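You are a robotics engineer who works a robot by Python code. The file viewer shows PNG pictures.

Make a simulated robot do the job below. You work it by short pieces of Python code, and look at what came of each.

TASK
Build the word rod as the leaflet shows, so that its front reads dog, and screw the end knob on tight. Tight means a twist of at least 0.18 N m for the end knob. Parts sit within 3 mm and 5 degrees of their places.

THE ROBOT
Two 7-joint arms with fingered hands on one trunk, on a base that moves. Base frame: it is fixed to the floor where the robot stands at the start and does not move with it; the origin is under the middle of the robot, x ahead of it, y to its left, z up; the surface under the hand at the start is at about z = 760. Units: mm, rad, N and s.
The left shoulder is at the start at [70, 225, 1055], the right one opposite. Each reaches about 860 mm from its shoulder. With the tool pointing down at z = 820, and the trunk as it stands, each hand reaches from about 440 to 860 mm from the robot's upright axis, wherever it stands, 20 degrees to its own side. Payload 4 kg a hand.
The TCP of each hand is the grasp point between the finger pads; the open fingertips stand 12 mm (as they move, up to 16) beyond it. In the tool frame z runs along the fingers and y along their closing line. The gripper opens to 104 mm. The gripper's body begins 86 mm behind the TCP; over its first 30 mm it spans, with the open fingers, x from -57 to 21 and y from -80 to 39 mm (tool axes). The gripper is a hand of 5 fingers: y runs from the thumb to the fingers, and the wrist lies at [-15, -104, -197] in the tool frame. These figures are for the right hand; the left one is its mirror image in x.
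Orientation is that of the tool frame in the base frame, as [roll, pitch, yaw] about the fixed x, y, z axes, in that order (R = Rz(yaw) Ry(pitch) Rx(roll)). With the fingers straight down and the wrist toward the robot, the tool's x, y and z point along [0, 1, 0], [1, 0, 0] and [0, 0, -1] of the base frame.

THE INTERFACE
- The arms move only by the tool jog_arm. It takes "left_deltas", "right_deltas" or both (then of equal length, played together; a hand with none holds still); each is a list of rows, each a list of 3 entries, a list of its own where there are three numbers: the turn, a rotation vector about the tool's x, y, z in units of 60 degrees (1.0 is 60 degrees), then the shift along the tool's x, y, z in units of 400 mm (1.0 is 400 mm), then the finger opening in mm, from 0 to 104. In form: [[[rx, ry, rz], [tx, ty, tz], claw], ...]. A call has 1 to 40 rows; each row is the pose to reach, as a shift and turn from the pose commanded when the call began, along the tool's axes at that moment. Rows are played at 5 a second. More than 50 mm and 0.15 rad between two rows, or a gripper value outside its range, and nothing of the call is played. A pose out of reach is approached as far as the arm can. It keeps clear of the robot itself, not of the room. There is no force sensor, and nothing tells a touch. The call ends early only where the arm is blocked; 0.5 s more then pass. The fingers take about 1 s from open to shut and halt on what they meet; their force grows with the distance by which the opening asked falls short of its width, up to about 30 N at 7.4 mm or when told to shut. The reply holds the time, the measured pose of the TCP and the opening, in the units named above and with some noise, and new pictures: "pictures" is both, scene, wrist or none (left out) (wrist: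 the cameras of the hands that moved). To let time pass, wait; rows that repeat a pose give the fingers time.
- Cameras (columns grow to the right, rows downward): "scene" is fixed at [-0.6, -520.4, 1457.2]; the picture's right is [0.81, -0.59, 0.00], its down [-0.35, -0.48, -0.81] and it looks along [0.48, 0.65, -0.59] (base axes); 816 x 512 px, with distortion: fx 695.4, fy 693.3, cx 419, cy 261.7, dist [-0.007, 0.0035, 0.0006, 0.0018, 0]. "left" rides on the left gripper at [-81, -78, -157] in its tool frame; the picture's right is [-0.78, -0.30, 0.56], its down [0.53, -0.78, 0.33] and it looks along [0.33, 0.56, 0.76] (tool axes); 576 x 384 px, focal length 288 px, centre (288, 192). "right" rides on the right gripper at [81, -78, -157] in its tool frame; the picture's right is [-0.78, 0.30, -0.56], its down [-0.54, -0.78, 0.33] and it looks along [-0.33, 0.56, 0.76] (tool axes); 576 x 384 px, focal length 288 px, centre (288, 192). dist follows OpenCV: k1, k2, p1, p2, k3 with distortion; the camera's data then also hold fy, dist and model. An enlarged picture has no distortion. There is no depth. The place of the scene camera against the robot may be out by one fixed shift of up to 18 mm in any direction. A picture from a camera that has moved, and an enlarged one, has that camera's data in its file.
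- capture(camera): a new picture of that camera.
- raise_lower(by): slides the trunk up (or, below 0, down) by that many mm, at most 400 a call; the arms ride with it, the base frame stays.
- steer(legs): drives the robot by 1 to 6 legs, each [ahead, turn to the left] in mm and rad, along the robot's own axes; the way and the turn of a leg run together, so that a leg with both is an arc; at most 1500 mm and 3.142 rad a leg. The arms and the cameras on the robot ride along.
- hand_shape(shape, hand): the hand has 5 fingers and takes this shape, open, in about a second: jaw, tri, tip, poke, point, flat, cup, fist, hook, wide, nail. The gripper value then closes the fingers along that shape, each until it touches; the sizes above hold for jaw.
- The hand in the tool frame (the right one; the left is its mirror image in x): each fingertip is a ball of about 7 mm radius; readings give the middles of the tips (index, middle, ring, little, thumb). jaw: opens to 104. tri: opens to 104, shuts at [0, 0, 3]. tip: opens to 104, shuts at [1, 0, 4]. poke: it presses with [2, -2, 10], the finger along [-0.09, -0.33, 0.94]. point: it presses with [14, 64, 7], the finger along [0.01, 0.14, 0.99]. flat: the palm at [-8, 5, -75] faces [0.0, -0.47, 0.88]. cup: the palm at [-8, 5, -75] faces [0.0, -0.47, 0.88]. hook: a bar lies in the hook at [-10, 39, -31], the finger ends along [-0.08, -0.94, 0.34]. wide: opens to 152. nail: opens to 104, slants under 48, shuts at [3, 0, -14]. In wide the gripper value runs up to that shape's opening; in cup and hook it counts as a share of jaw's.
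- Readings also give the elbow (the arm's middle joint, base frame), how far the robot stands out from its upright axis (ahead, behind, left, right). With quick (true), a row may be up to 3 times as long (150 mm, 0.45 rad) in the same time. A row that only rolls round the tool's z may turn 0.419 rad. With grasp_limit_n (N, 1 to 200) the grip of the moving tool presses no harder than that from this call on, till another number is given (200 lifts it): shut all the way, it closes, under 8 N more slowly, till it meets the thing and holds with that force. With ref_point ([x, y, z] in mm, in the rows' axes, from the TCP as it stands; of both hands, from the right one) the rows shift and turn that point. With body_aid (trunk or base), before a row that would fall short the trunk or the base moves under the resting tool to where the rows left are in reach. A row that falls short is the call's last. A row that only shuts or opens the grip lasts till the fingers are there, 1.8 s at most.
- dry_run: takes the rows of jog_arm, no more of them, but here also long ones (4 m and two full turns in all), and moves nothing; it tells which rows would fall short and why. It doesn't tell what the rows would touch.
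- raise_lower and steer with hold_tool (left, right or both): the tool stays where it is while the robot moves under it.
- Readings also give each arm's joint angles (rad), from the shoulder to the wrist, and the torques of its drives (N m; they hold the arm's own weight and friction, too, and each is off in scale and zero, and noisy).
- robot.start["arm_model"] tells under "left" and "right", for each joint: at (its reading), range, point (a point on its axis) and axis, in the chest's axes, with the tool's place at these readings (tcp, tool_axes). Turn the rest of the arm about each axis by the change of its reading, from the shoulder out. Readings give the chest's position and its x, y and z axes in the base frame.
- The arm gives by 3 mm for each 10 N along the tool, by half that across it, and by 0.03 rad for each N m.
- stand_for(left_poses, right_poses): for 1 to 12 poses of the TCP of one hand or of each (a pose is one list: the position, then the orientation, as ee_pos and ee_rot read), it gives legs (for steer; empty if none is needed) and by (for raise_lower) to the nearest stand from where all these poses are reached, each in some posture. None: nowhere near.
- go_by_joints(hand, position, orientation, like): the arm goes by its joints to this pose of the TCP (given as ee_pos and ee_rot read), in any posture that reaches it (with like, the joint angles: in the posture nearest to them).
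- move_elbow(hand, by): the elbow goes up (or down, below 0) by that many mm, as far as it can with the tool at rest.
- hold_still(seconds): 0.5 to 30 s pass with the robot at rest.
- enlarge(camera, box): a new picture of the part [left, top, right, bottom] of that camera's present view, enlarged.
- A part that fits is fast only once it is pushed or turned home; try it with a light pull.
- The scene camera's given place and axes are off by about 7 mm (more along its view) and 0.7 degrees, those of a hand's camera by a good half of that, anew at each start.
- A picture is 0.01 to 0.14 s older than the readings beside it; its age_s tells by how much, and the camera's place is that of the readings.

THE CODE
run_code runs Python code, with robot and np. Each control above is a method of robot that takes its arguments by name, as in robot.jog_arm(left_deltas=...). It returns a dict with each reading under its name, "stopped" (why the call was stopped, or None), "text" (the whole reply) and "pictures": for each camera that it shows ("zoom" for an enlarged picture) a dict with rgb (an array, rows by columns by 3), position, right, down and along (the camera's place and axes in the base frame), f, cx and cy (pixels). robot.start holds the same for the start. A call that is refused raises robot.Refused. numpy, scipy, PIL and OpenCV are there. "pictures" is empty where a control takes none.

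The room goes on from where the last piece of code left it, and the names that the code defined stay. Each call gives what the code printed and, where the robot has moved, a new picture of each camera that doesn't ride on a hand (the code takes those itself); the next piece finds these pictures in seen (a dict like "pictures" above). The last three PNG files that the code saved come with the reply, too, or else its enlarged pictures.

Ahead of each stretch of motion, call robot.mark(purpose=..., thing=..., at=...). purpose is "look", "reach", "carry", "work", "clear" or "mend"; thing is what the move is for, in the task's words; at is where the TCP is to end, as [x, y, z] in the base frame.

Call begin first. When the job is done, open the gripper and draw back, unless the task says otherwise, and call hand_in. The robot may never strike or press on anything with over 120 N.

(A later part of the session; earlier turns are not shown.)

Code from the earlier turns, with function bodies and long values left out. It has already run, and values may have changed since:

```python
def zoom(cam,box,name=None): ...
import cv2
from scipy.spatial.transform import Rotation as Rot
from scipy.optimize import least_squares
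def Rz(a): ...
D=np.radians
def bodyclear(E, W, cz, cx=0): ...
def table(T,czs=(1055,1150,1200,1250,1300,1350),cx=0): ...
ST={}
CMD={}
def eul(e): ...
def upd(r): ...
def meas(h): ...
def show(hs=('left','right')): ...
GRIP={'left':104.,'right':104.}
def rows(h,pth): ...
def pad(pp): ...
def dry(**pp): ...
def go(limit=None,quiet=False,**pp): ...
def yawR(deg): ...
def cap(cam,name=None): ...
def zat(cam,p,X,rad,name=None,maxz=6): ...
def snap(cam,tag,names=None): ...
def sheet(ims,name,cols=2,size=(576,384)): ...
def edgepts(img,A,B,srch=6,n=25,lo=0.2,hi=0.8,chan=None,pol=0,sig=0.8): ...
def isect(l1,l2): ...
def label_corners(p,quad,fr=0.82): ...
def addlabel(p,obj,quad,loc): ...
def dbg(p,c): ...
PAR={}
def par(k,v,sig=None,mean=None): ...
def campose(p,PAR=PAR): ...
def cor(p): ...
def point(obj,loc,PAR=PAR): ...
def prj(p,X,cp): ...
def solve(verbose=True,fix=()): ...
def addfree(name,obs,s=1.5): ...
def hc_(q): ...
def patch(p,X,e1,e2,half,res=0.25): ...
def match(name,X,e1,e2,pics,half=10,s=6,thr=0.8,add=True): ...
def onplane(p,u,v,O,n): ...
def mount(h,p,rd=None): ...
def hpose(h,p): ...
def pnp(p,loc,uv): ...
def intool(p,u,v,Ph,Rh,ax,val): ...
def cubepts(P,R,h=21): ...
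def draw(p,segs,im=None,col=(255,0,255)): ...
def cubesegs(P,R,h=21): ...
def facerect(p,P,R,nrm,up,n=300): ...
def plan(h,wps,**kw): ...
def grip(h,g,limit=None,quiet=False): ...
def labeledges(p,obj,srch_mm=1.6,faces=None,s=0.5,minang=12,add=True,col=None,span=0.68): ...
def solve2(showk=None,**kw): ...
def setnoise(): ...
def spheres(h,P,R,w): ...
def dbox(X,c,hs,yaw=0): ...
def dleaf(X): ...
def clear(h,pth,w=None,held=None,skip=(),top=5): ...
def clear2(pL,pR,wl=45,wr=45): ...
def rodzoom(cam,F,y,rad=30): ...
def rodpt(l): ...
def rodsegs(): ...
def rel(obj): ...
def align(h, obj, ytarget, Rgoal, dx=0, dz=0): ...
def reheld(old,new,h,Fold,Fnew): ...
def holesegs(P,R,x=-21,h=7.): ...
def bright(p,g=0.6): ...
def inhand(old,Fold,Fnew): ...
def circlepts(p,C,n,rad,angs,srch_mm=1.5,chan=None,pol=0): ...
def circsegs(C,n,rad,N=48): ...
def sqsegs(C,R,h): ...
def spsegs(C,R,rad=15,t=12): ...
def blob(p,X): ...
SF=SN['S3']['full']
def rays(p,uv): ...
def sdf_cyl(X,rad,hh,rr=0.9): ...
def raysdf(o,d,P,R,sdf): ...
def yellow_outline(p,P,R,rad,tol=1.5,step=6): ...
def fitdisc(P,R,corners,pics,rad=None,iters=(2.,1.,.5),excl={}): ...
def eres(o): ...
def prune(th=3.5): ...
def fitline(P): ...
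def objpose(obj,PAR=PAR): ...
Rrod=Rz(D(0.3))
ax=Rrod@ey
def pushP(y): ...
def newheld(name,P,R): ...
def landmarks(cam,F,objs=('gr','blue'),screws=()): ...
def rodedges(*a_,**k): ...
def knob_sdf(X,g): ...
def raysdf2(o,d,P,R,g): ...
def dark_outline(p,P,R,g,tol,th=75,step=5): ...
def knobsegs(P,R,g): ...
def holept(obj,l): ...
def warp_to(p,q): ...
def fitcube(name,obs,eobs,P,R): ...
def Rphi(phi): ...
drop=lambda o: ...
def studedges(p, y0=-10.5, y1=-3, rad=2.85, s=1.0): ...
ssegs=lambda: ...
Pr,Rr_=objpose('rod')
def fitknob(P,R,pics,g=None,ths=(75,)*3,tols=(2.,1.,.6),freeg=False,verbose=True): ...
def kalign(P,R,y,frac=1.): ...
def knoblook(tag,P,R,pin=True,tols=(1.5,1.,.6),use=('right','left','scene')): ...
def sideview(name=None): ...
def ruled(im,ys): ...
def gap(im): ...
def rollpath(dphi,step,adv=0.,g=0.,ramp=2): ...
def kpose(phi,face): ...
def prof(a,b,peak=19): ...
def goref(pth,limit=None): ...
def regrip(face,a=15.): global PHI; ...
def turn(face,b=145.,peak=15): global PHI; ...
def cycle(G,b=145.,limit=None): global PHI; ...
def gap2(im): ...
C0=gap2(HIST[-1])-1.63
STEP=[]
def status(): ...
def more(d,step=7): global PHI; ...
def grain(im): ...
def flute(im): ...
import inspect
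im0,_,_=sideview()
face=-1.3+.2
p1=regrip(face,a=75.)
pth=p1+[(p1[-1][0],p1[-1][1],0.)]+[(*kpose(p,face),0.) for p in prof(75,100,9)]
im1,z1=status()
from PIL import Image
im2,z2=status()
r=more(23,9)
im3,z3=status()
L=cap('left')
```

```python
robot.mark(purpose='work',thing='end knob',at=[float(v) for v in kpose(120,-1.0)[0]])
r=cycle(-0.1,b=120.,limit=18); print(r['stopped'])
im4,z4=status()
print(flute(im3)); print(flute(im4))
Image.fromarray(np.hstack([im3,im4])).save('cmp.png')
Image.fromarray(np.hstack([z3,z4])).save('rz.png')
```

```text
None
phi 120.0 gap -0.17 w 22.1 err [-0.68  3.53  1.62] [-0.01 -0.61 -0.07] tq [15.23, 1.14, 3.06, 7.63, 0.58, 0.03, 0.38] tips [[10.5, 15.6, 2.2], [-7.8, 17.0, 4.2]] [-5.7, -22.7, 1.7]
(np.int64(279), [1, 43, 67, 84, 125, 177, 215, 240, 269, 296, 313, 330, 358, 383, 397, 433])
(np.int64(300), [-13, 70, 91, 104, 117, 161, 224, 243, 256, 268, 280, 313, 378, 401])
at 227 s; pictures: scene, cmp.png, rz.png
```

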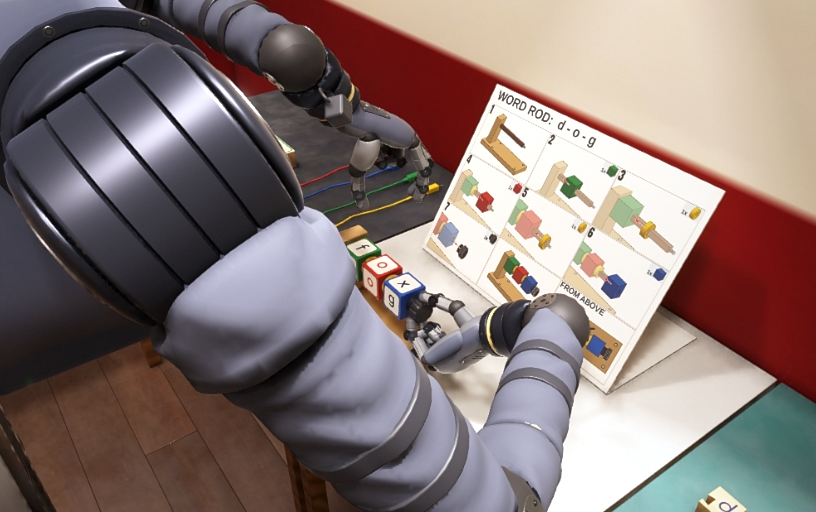

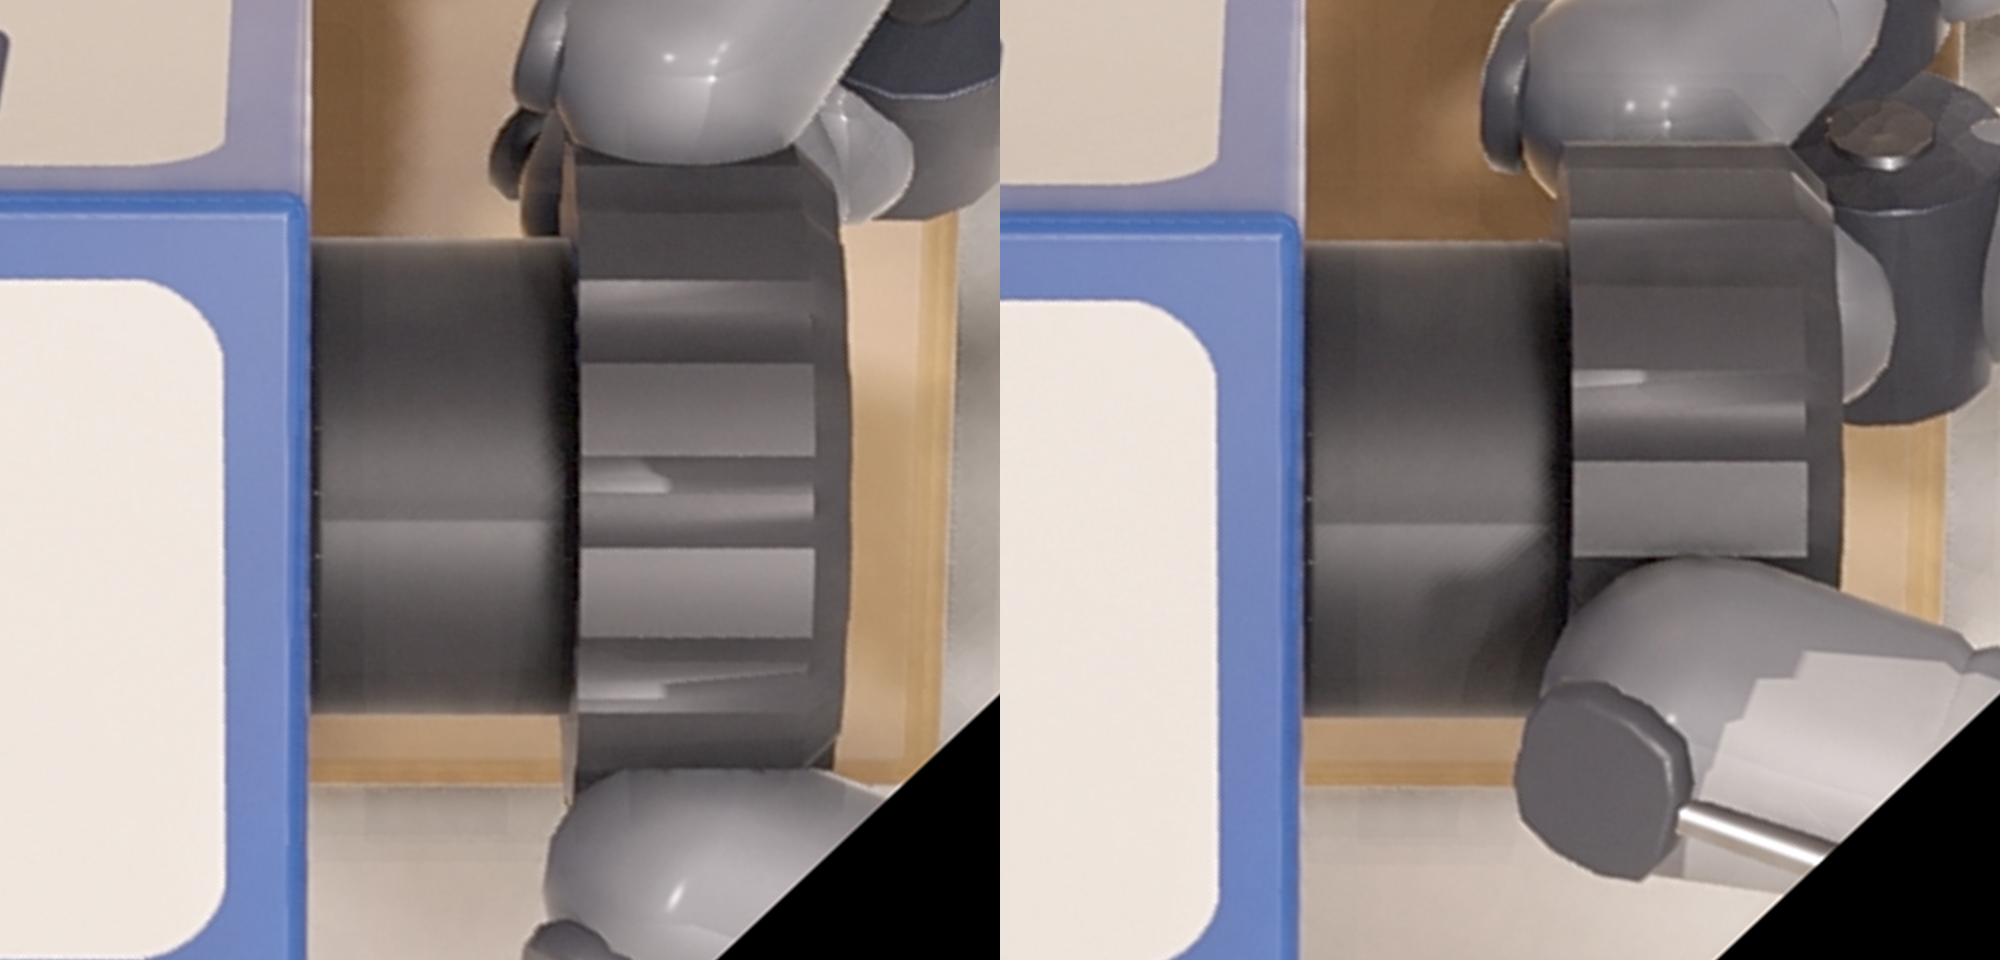

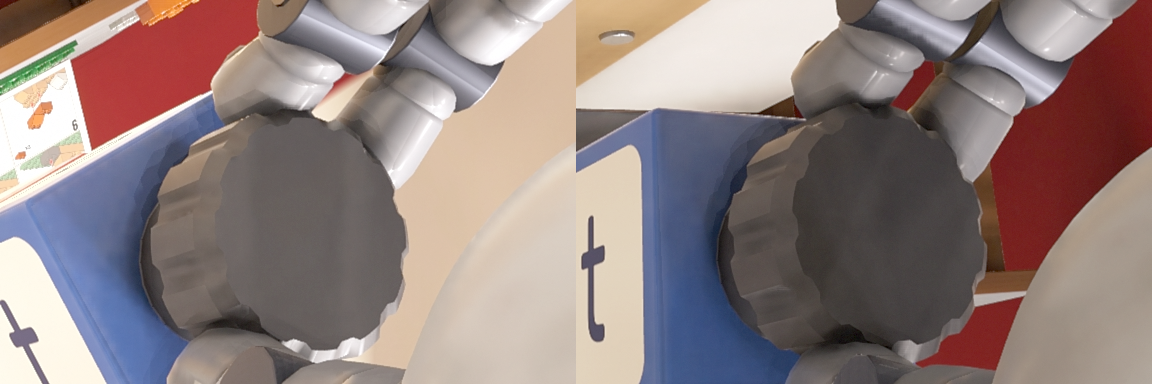

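```python
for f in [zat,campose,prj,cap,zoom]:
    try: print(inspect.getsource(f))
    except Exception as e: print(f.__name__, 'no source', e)
print(Rrod)
FLn=cap('left'); FLn['cam']='left'; FLn['t']=ST['time_s']
za=zat('left',FLn,Pr+ax*45,62); 
Image.fromarray(cv2.resize(bright(za)['rgb'],None,fx=2,fy=2,interpolation=cv2.INTER_CUBIC)).save('za.png')
zs=zat('scene',SF,Pr+ax*60,110)
Image.fromarray(cv2.resize(zs['rgb'],None,fx=1.5,fy=1.5,interpolation=cv2.INTER_CUBIC)).save('zs.png')
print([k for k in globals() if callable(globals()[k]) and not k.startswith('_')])
```

```text
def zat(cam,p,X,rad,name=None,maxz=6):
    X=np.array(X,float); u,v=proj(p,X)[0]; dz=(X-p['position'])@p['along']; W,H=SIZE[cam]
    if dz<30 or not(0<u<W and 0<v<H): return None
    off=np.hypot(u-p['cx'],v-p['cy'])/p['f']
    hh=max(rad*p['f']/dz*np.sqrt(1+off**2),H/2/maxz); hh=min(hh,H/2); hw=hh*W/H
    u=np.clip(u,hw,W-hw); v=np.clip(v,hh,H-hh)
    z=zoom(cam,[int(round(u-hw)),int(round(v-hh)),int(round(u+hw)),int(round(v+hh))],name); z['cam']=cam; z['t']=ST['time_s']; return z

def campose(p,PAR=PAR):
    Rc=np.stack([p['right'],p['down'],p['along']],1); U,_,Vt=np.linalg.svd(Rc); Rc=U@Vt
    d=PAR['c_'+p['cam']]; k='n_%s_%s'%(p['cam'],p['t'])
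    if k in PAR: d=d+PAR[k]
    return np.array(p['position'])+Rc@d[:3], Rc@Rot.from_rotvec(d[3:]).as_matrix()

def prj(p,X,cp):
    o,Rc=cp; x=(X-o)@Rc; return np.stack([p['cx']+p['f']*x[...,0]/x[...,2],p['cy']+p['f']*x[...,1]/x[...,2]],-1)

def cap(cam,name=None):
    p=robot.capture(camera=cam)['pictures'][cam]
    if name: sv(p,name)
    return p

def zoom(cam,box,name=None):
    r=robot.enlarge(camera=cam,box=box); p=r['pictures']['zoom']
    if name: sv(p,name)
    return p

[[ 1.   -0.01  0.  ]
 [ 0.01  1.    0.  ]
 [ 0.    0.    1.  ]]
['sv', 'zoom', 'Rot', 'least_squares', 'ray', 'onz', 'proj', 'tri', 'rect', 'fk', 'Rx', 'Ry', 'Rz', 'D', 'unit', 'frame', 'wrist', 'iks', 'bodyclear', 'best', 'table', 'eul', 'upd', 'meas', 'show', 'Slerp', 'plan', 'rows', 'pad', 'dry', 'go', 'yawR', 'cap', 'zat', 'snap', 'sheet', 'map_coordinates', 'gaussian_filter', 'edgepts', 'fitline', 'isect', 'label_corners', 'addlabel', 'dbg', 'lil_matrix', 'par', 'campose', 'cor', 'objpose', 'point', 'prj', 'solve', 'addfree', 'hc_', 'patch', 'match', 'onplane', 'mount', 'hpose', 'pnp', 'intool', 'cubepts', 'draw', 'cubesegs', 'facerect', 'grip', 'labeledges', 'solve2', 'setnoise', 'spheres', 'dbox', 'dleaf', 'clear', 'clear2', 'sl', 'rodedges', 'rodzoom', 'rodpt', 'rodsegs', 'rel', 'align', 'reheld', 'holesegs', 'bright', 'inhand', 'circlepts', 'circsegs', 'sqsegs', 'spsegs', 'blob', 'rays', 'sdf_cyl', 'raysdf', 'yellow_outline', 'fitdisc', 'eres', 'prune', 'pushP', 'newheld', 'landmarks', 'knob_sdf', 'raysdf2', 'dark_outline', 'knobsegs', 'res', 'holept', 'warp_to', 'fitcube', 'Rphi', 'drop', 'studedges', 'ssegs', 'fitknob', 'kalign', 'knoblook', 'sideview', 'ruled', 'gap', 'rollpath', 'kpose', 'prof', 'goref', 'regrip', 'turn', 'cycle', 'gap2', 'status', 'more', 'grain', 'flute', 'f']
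at 227 s; pictures: za.png, zs.png
```

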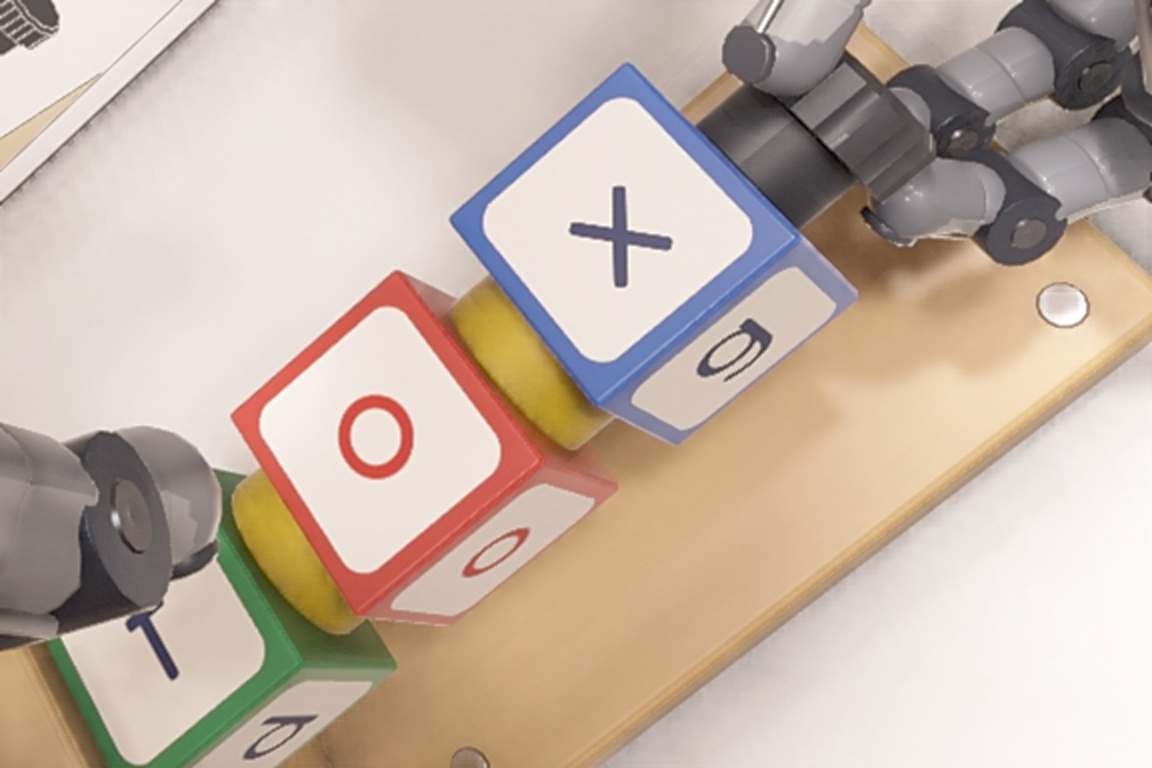

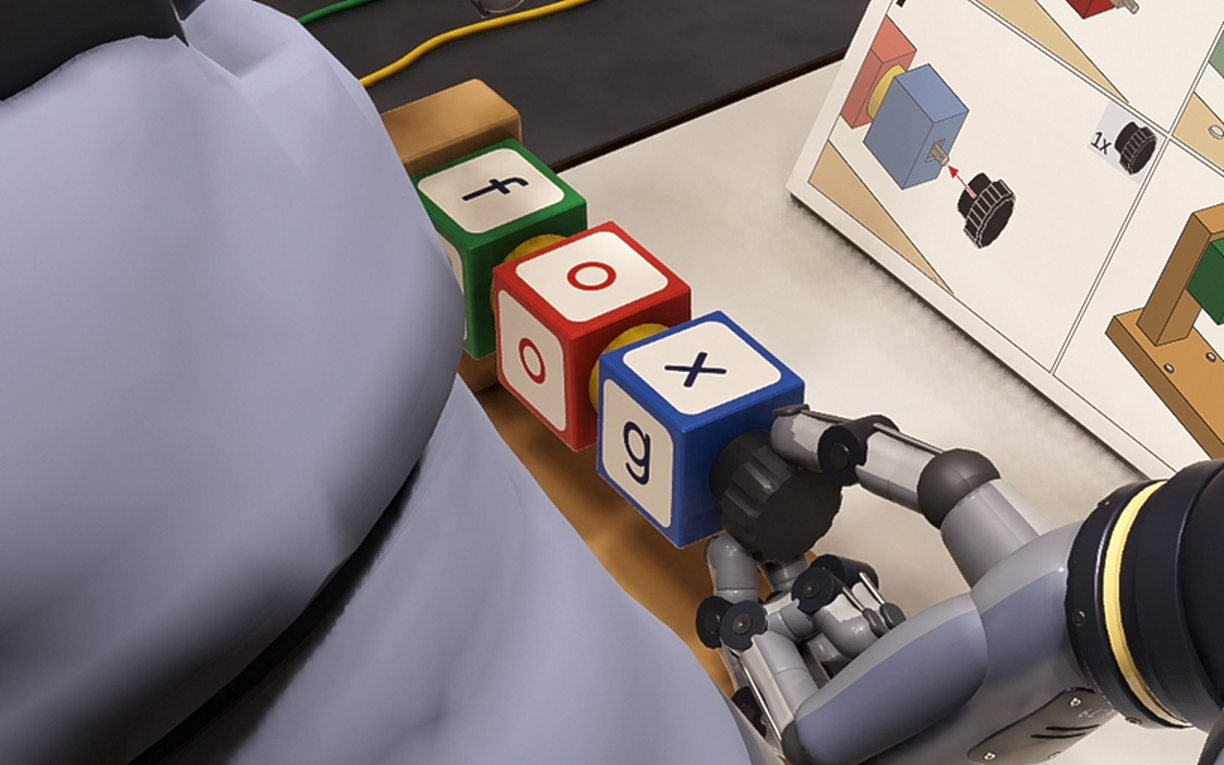

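```python
print([k for k in PAR if not k.startswith('n_')], PAR['hl'],PAR['hc'])
def cubecheck(pics,names=(('gF',127.3),('rF',73.4),('bF',19.5)),show=None):
    out={}; ims=[p['rgb'].copy() for p in pics]
    for nm,s0 in names:
        PAR[nm]=np.r_[Pr+ax*s0,Rot.from_matrix(Rrod@Rz(D(90))).as_rotvec()]   # local x along rod, labels on +-y, +-z
        for it,sr in enumerate((2.2,1.2,0.9)):
            eo=[]
            for i,p in enumerate(pics):
                im,new=labeledges(p,nm,srch_mm=sr,add=False); eo+=new
                if it==2:
                    m=(im!=p['rgb']).any(2); ims[i][m]=im[m]
            x0=np.r_[Pr+ax*s0,Rot.from_matrix(Rrod@Rz(D(90))).as_rotvec()]
            def res(x):
                PAR[nm]=x; return np.concatenate([eres(o) for o in eo]+[(x[:3]-x0[:3])/3,(x[3:]-x0[3:])/.2])
            s=least_squares(res,PAR[nm],loss='soft_l1',x_scale=[1,1,1,.03,.03,.03]); PAR[nm]=s.x
        P,R=objpose(nm); C=np.linalg.pinv(s.jac.T@s.jac)
        a=np.degrees(Rot.from_matrix(R@(Rrod@Rz(D(90))).T).as_rotvec())
        print(nm,len(eo),'pos',Rrod.T@(P-Pr),'rot',a,'sd',np.sqrt(np.diag(C))[:3],np.degrees(np.sqrt(np.diag(C))[3:]),'rms',np.sqrt(np.mean(s.fun**2)).round(2)); out[nm]=(P,R,a)
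    return out,ims
zl=[zat('left',FLn,Pr+ax*s,38) for s in(19.5,73.4,127.3)]
o1,ims=cubecheck([za]+zl)
o2,ims2=cubecheck([zs])
sheet(ims,'fit.png',2,(864,576)) if False else Image.fromarray(np.vstack([np.hstack(ims[:2]),np.hstack(ims[2:])])).save('fit.png')
Image.fromarray(ims2[0]).save('fit2.png')
```

```text
['c_scene', 'c_left', 'c_right', 'table', 'hl', 'hc', 'green', 'blue', 'red', 's0', 's1', 's2', 's3', 'spA', 'spB', 'pa', 'pp', 'pmo', 'pho', 'pfo', 'pg', 'l6', 'lfrom', 'labove', 'lknob', 'lk2', 'lsp', 'lblue', 'l2', 'lk7', 'lstand', 'ld', 'lred', 'lsp3', 'green2', 'rod', 'hw', 'gh', 'gh9', 'gr', 'Ls', 'rh', 'rh2', 'rr', 'rr2', 'br'] [17.07] [21.24]
gF 14 pos [ -1.11 128.    -0.33] rot [ 0.26 -0.07 -0.02] sd [0.37 0.66 1.09] [0.24 0.51 0.15] rms 0.17
rF 26 pos [-1.13 73.86  0.07] rot [ 0.04  0.51 -0.08] sd [0.09 0.11 0.31] [0.12 0.16 0.09] rms 0.18
bF 18 pos [-0.85 20.14 -0.01] rot [ 0.08  2.9  -0.05] sd [0.17 0.08 0.35] [0.19 0.31 0.12] rms 0.17
gF 6 pos [ -0.17 127.55  -0.41] rot [ 0.08 -0.23 -0.15] sd [1.21 2.07 1.63] [0.5 0.5 0.5] rms 0.68
rF 8 pos [-0.6  72.89  0.29] rot [0.08 0.54 0.02] sd [0.99 1.71 1.45] [0.34 0.4  0.32] rms 0.11
bF 8 pos [-0.46 19.11  0.51] rot [0.09 3.13 0.05] sd [1.   1.59 1.45] [0.33 0.39 0.31] rms 0.11
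at 227 s; pictures: fit.png, fit2.png
```

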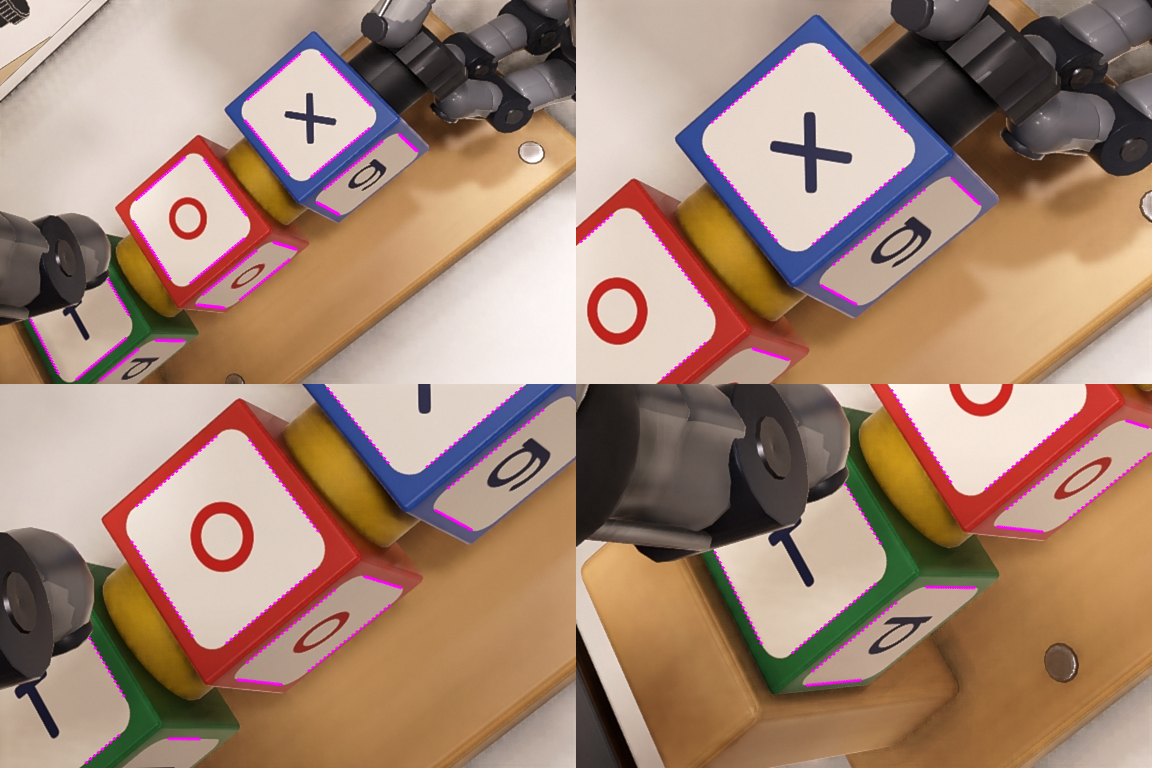

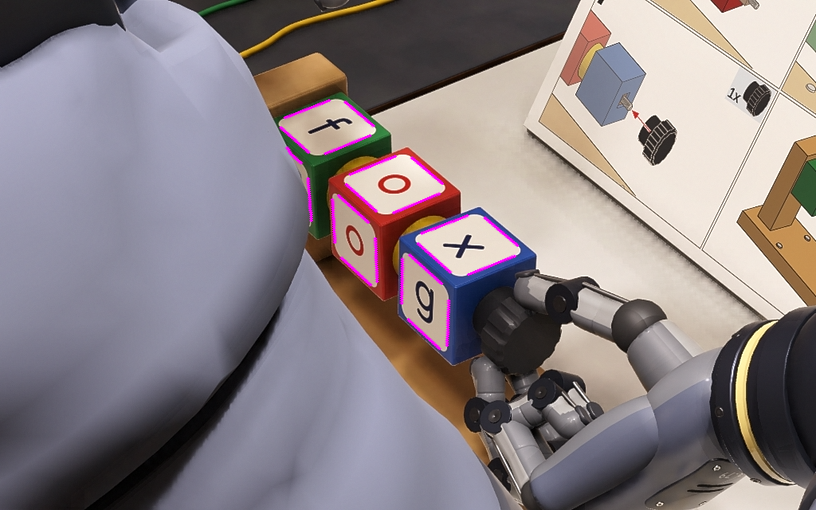

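```python
robot.mark(purpose='work',thing='end knob',at=[float(v) for v in kpose(135,-1.0)[0]])
r=more(15,6); print(r['stopped'])
im5,z5=status()
print(flute(im4)); print(flute(im5))
Image.fromarray(np.hstack([im4,im5])).save('cmp.png')
Image.fromarray(np.hstack([z4,z5])).save('rz.png')
```

```text
None
phi 135.0 gap -0.22 w 21.7 err [-2.56  0.83  2.97] [ 0.29 -0.82  0.34] tq [17.57, 2.54, 3.57, 4.84, -0.02, 0.93, 0.61] tips [[9.0, 16.5, 4.5], [-10.5, 14.1, 3.4]] [-6.6, -21.5, 1.5]
(np.int64(300), [-13, 70, 91, 104, 117, 161, 224, 243, 256, 268, 280, 313, 378, 401])
(np.int64(317), [-83, -51, -35, -15, 69, 88, 103, 115, 132, 160, 255, 285, 302, 316, 335])
at 228 s; pictures: scene, cmp.png, rz.png
```

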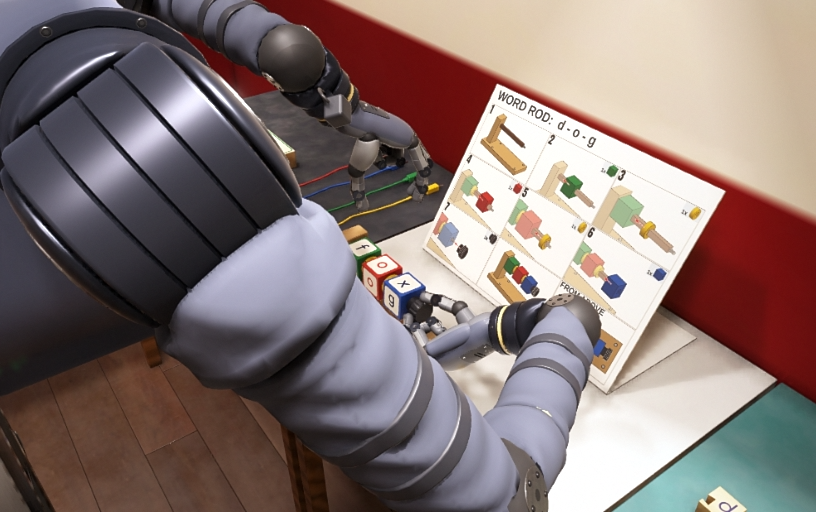

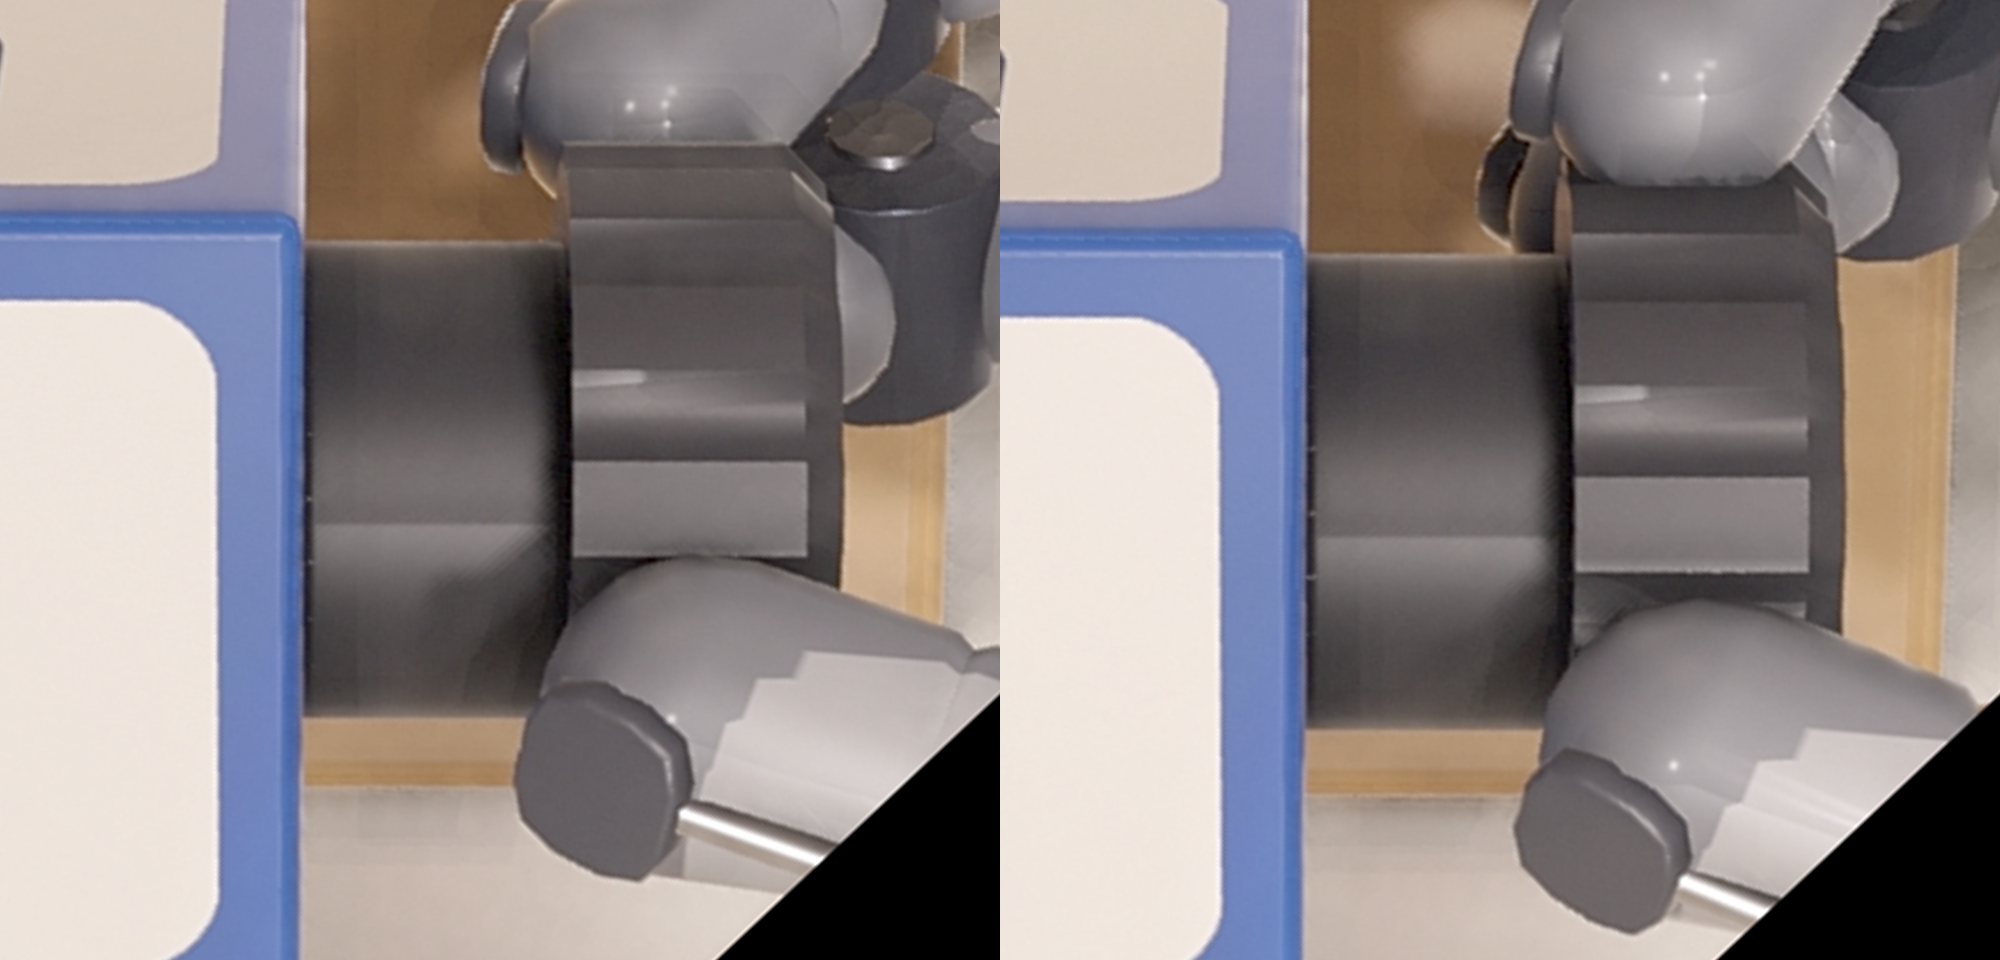

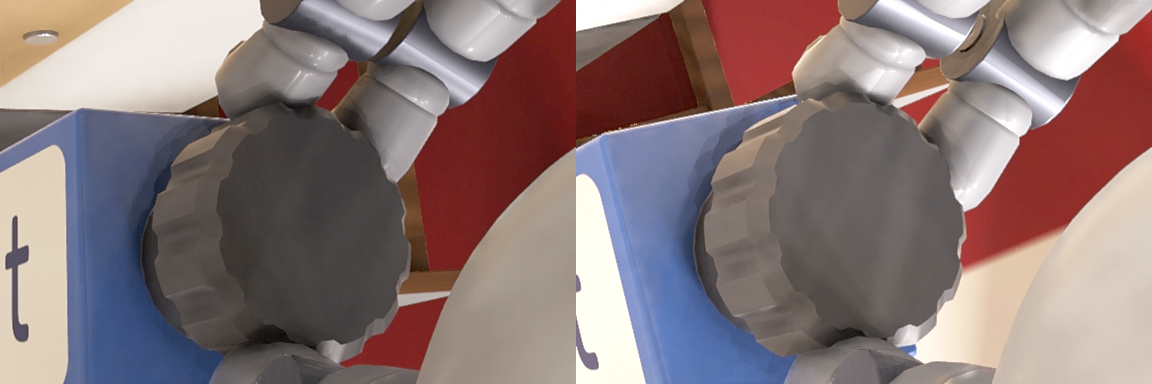

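```python
Pc,Rc=CMD['right']
P1,R1=kpose(135,-1.0-35)
P2,R2=kpose(110,-1.0-95); P2=P2+np.array([-10,0,35.])
P3,R3=kpose(90,-1.0-150); P3=P3+np.array([-20,0,95.])
pth=plan('right',[(P1,R1,56.,12),(P2,R2,60.,25),(P3,R3,60.,25)],smooth=True)
print(len(pth)); 
for P,R,g in pth: print(P.round(1),round(g,1))
print(clear('right',pth)); print(dry(right=pth))
```

```text
11
[419.5  44.9 844.9] 9.3
[419.6  33.2 844.9] 27.9
[419.6  21.6 844.9] 46.5
[418.4   7.5 849.6] 60.0
[415.9  -9.1 859.3] 60.0
[413.3 -25.7 869. ] 60.0
[410.8 -42.4 879.3] 60.0
[408.1 -58.7 895.4] 60.0
[405.4 -74.9 913.2] 60.0
[402.6 -91.2 930.9] 60.0
[401.3 -99.3 939.8] 60.0
right [('thT', 'rod', 6.3, 0), ('mT', 'rod', 8.6, 0), ('iT', 'rod', 9.9, 0), ('thT', 'blue', 18.1, 0), ('iT', 'blue', 18.2, 0)]
None
11 rows: every row is in reach
right fingertips at the last pose, as now bent (base frame): [[410.0, -95.0, 924.0], [391.0, -96.0, 927.0], [376.0, -165.0, 946.0], [364.0, -169.0, 947.0], [395.0, -97.0, 963.0]]
{'stopped': None, 'text': 'every row is in reach\nright fingertips at the last pose, as now bent (base frame): [[410.0, -95.0, 924.0], [391.0, -96.0, 927.0], [376.0, -165.0, 946.0], [364.0, -169.0, 947.0], [395.0, -97.0, 963.0]]', 'every row is in reach': '', 'right fingertips at the last pose, as now bent (base frame)': [[410.0, -95.0, 924.0], [391.0, -96.0, 927.0], [376.0, -165.0, 946.0], [364.0, -169.0, 947.0], [395.0, -97.0, 963.0]], 'pictures': {}}
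at 228 s; pictures: scene
```

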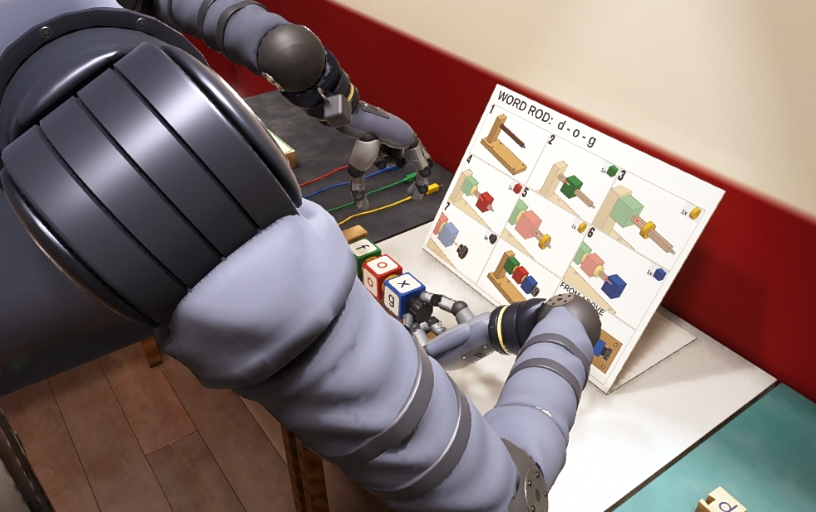

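```python
P2,R2=kpose(112,-1.0-85); P2=P2+np.array([-5,0,20.])
P3,R3=kpose(85,-1.0-135); P3=P3+np.array([-10,0,60.])
robot.mark(purpose='clear',thing='end knob',at=[float(v) for v in P3])
g0=GRIP['right']; GRIP['right']=50.
pth=[(Pc,Rc,50.)]+plan('right',[(P1,R1,50.,14),(P2,R2,50.,25),(P3,R3,50.,25)],smooth=True)
GRIP['right']=g0
clear('right',pth[2:]); d=robot.dry_run(right_deltas=rows('right',pth)); print(d['text'].split('\n')[0])
r=go(right=pth); print(r['stopped'])
im6,ys,xs=sideview(); print('gap',gap2(im6)-C0); print(flute(im5)); print(flute(im6))
Image.fromarray(np.hstack([im5,im6])).save('cmp.png')
FLn=cap('left'); FLn['cam']='left'; FLn['t']=ST['time_s']
za=zat('left',FLn,Pr+ax*55,75)
Image.fromarray(cv2.resize(bright(za)['rgb'],None,fx=2,fy=2,interpolation=cv2.INTER_CUBIC)).save('za.png')
zs=zat('scene',SF,Pr+ax*60,110)
Image.fromarray(cv2.resize(zs['rgb'],None,fx=1.5,fy=1.5,interpolation=cv2.INTER_CUBIC)).save('zs.png')
zl=[zat('left',FLn,Pr+ax*s,38) for s in(19.5,73.4,127.3)]
o1,ims=cubecheck([za]+zl)
```

```text
right [('thT', 'rod', 27.4, 0), ('iDIP', 'base', 30.7, 0), ('mT', 'rod', 30.9, 0), ('iT', 'rod', 31.6, 0), ('thT', 'blue', 32.1, 0)]
every row is in reach
["right joints allow a turn about the tool's z of: [2.094, -3.84]"]
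right [411.4 -83.9 906.3] w 50.9  err [0.11 0.42 1.51] [-0.07 -0.16 -0.13] deg 
  q [ 0.13  0.72 -0.54  1.81  1.52 -1.05  1.83] elb [118.0, -436.8, 1040.7] 
  tq [10.65, 8.72, 4.65, 8.1, 0.43, 0.45, 0.0]
t 232.0 chest [0.1, -0.3, 1290.7]
None
gap -0.120000000000001
(np.int64(317), [-83, -51, -35, -15, 69, 88, 103, 115, 132, 160, 255, 285, 302, 316, 335])
(np.int64(299), [-14, 68, 91, 103, 116, 130, 160, 255, 286, 304, 325, 420])
gF 14 pos [ -0.02 127.02  -1.44] rot [ 0.07 -0.04 -0.06] sd [0.39 0.7  1.16] [0.25 0.52 0.16] rms 0.2
rF 27 pos [ 0.08 73.11 -1.3 ] rot [ 0.03  0.53 -0.06] sd [0.09 0.11 0.32] [0.13 0.16 0.09] rms 0.18
bF 18 pos [ 0.36 19.29 -1.31] rot [ 0.06  2.78 -0.02] sd [0.18 0.08 0.37] [0.19 0.32 0.13] rms 0.18
at 232 s; pictures: scene, cmp.png, za.png, zs.png
```

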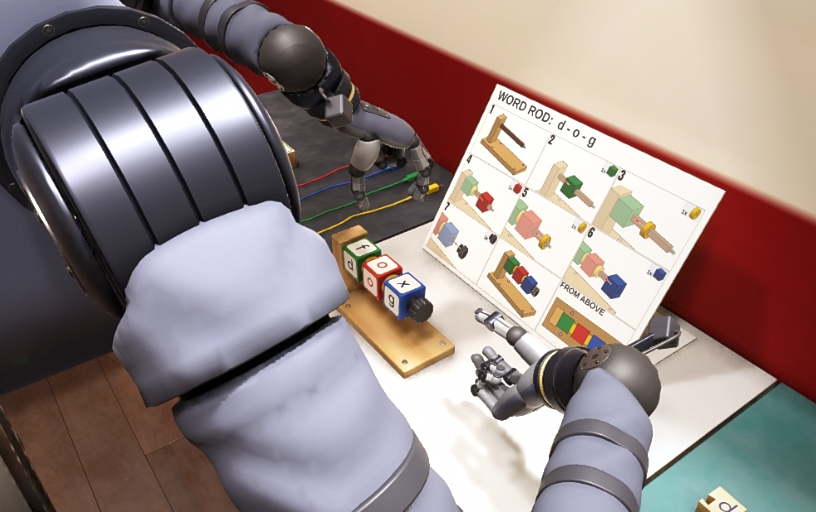

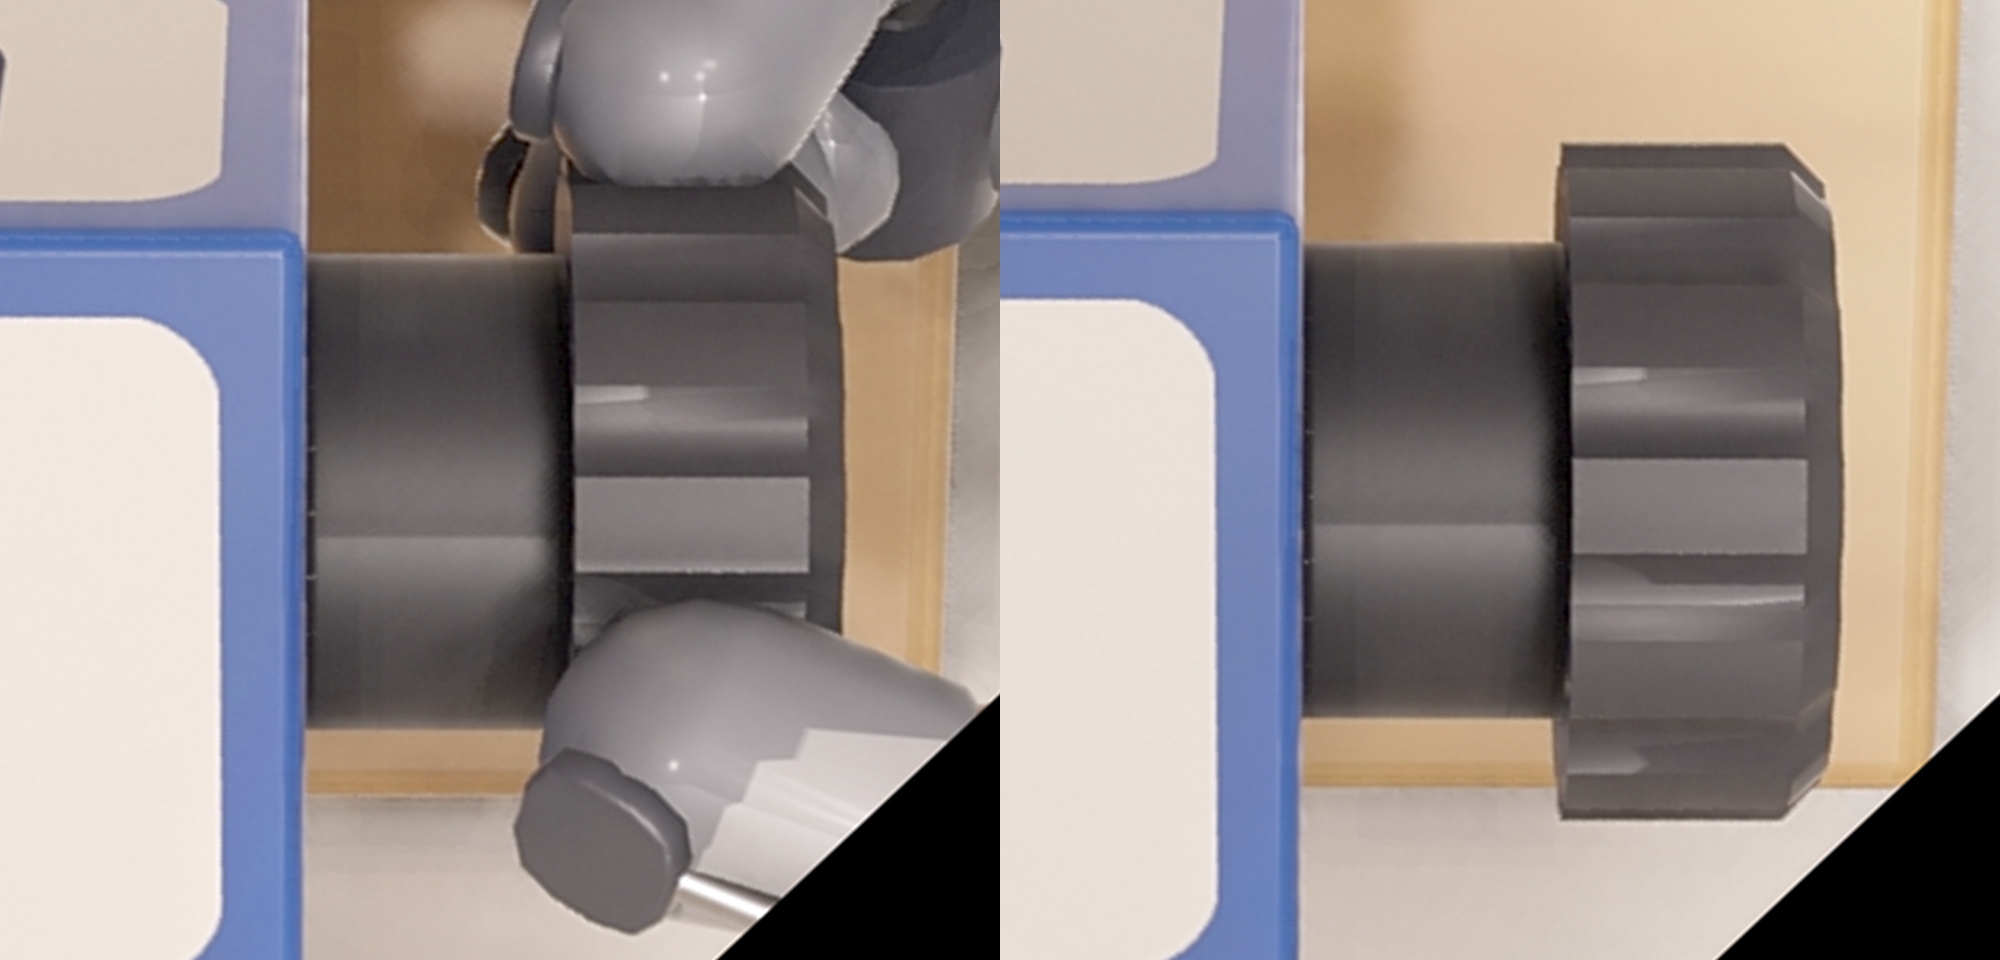

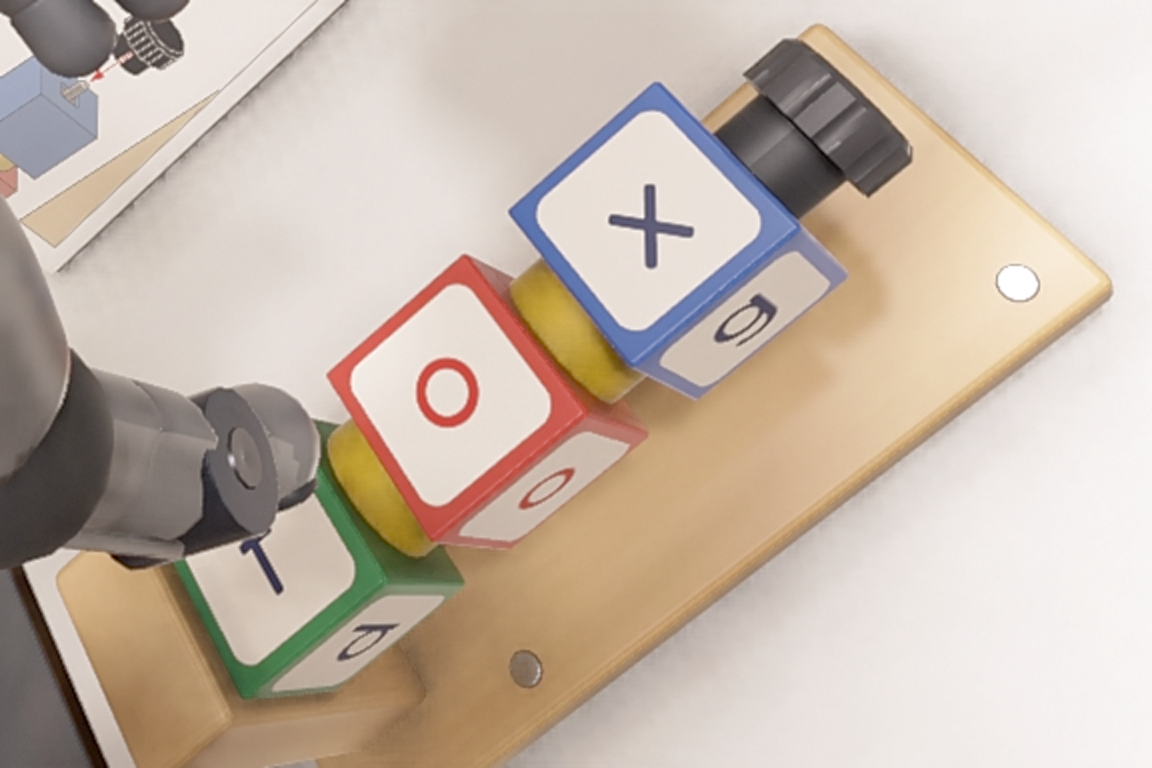

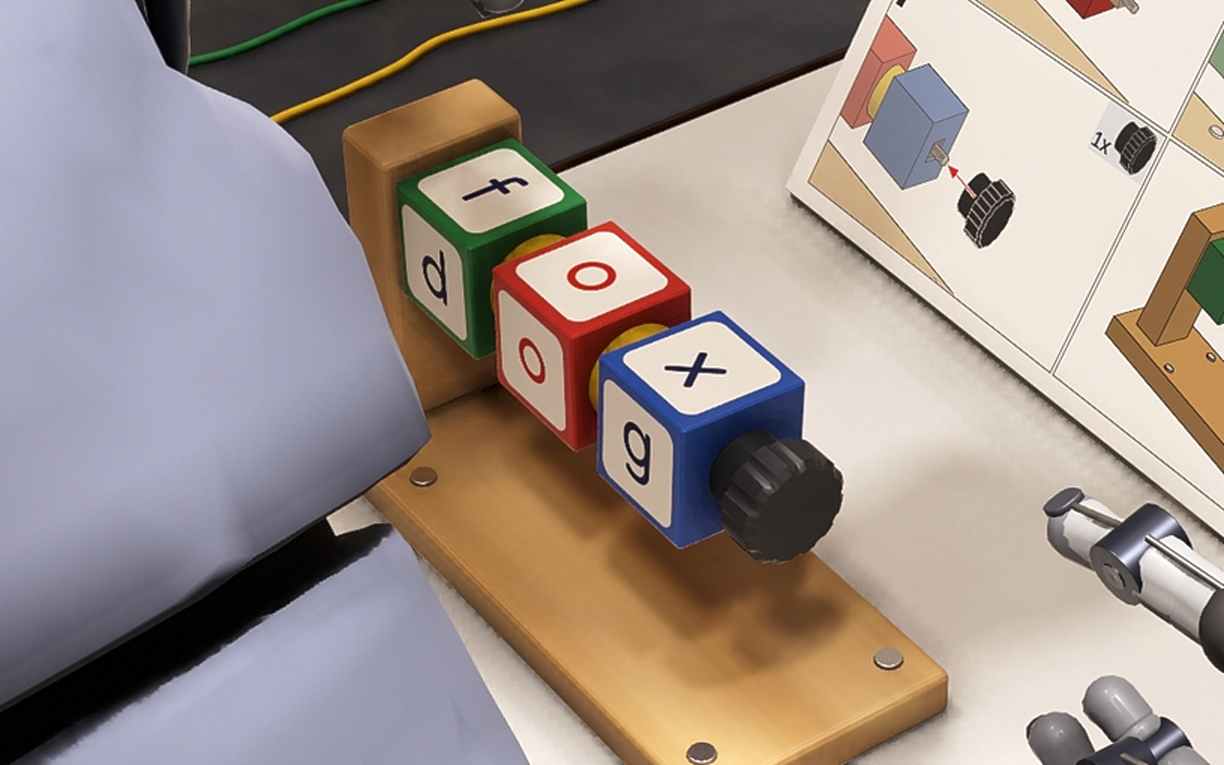

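```python
s0=robot.start['pictures']['scene']['rgb']; s1=cap('scene')['rgb']
Image.fromarray(np.vstack([s0,s1])).save('startend.png')
Image.fromarray(cv2.resize(bright(cap('right'))['rgb'],None,fx=2,fy=2,interpolation=cv2.INTER_CUBIC)).save('R.png')
```

```text
at 232 s; pictures: startend.png, R.png
```

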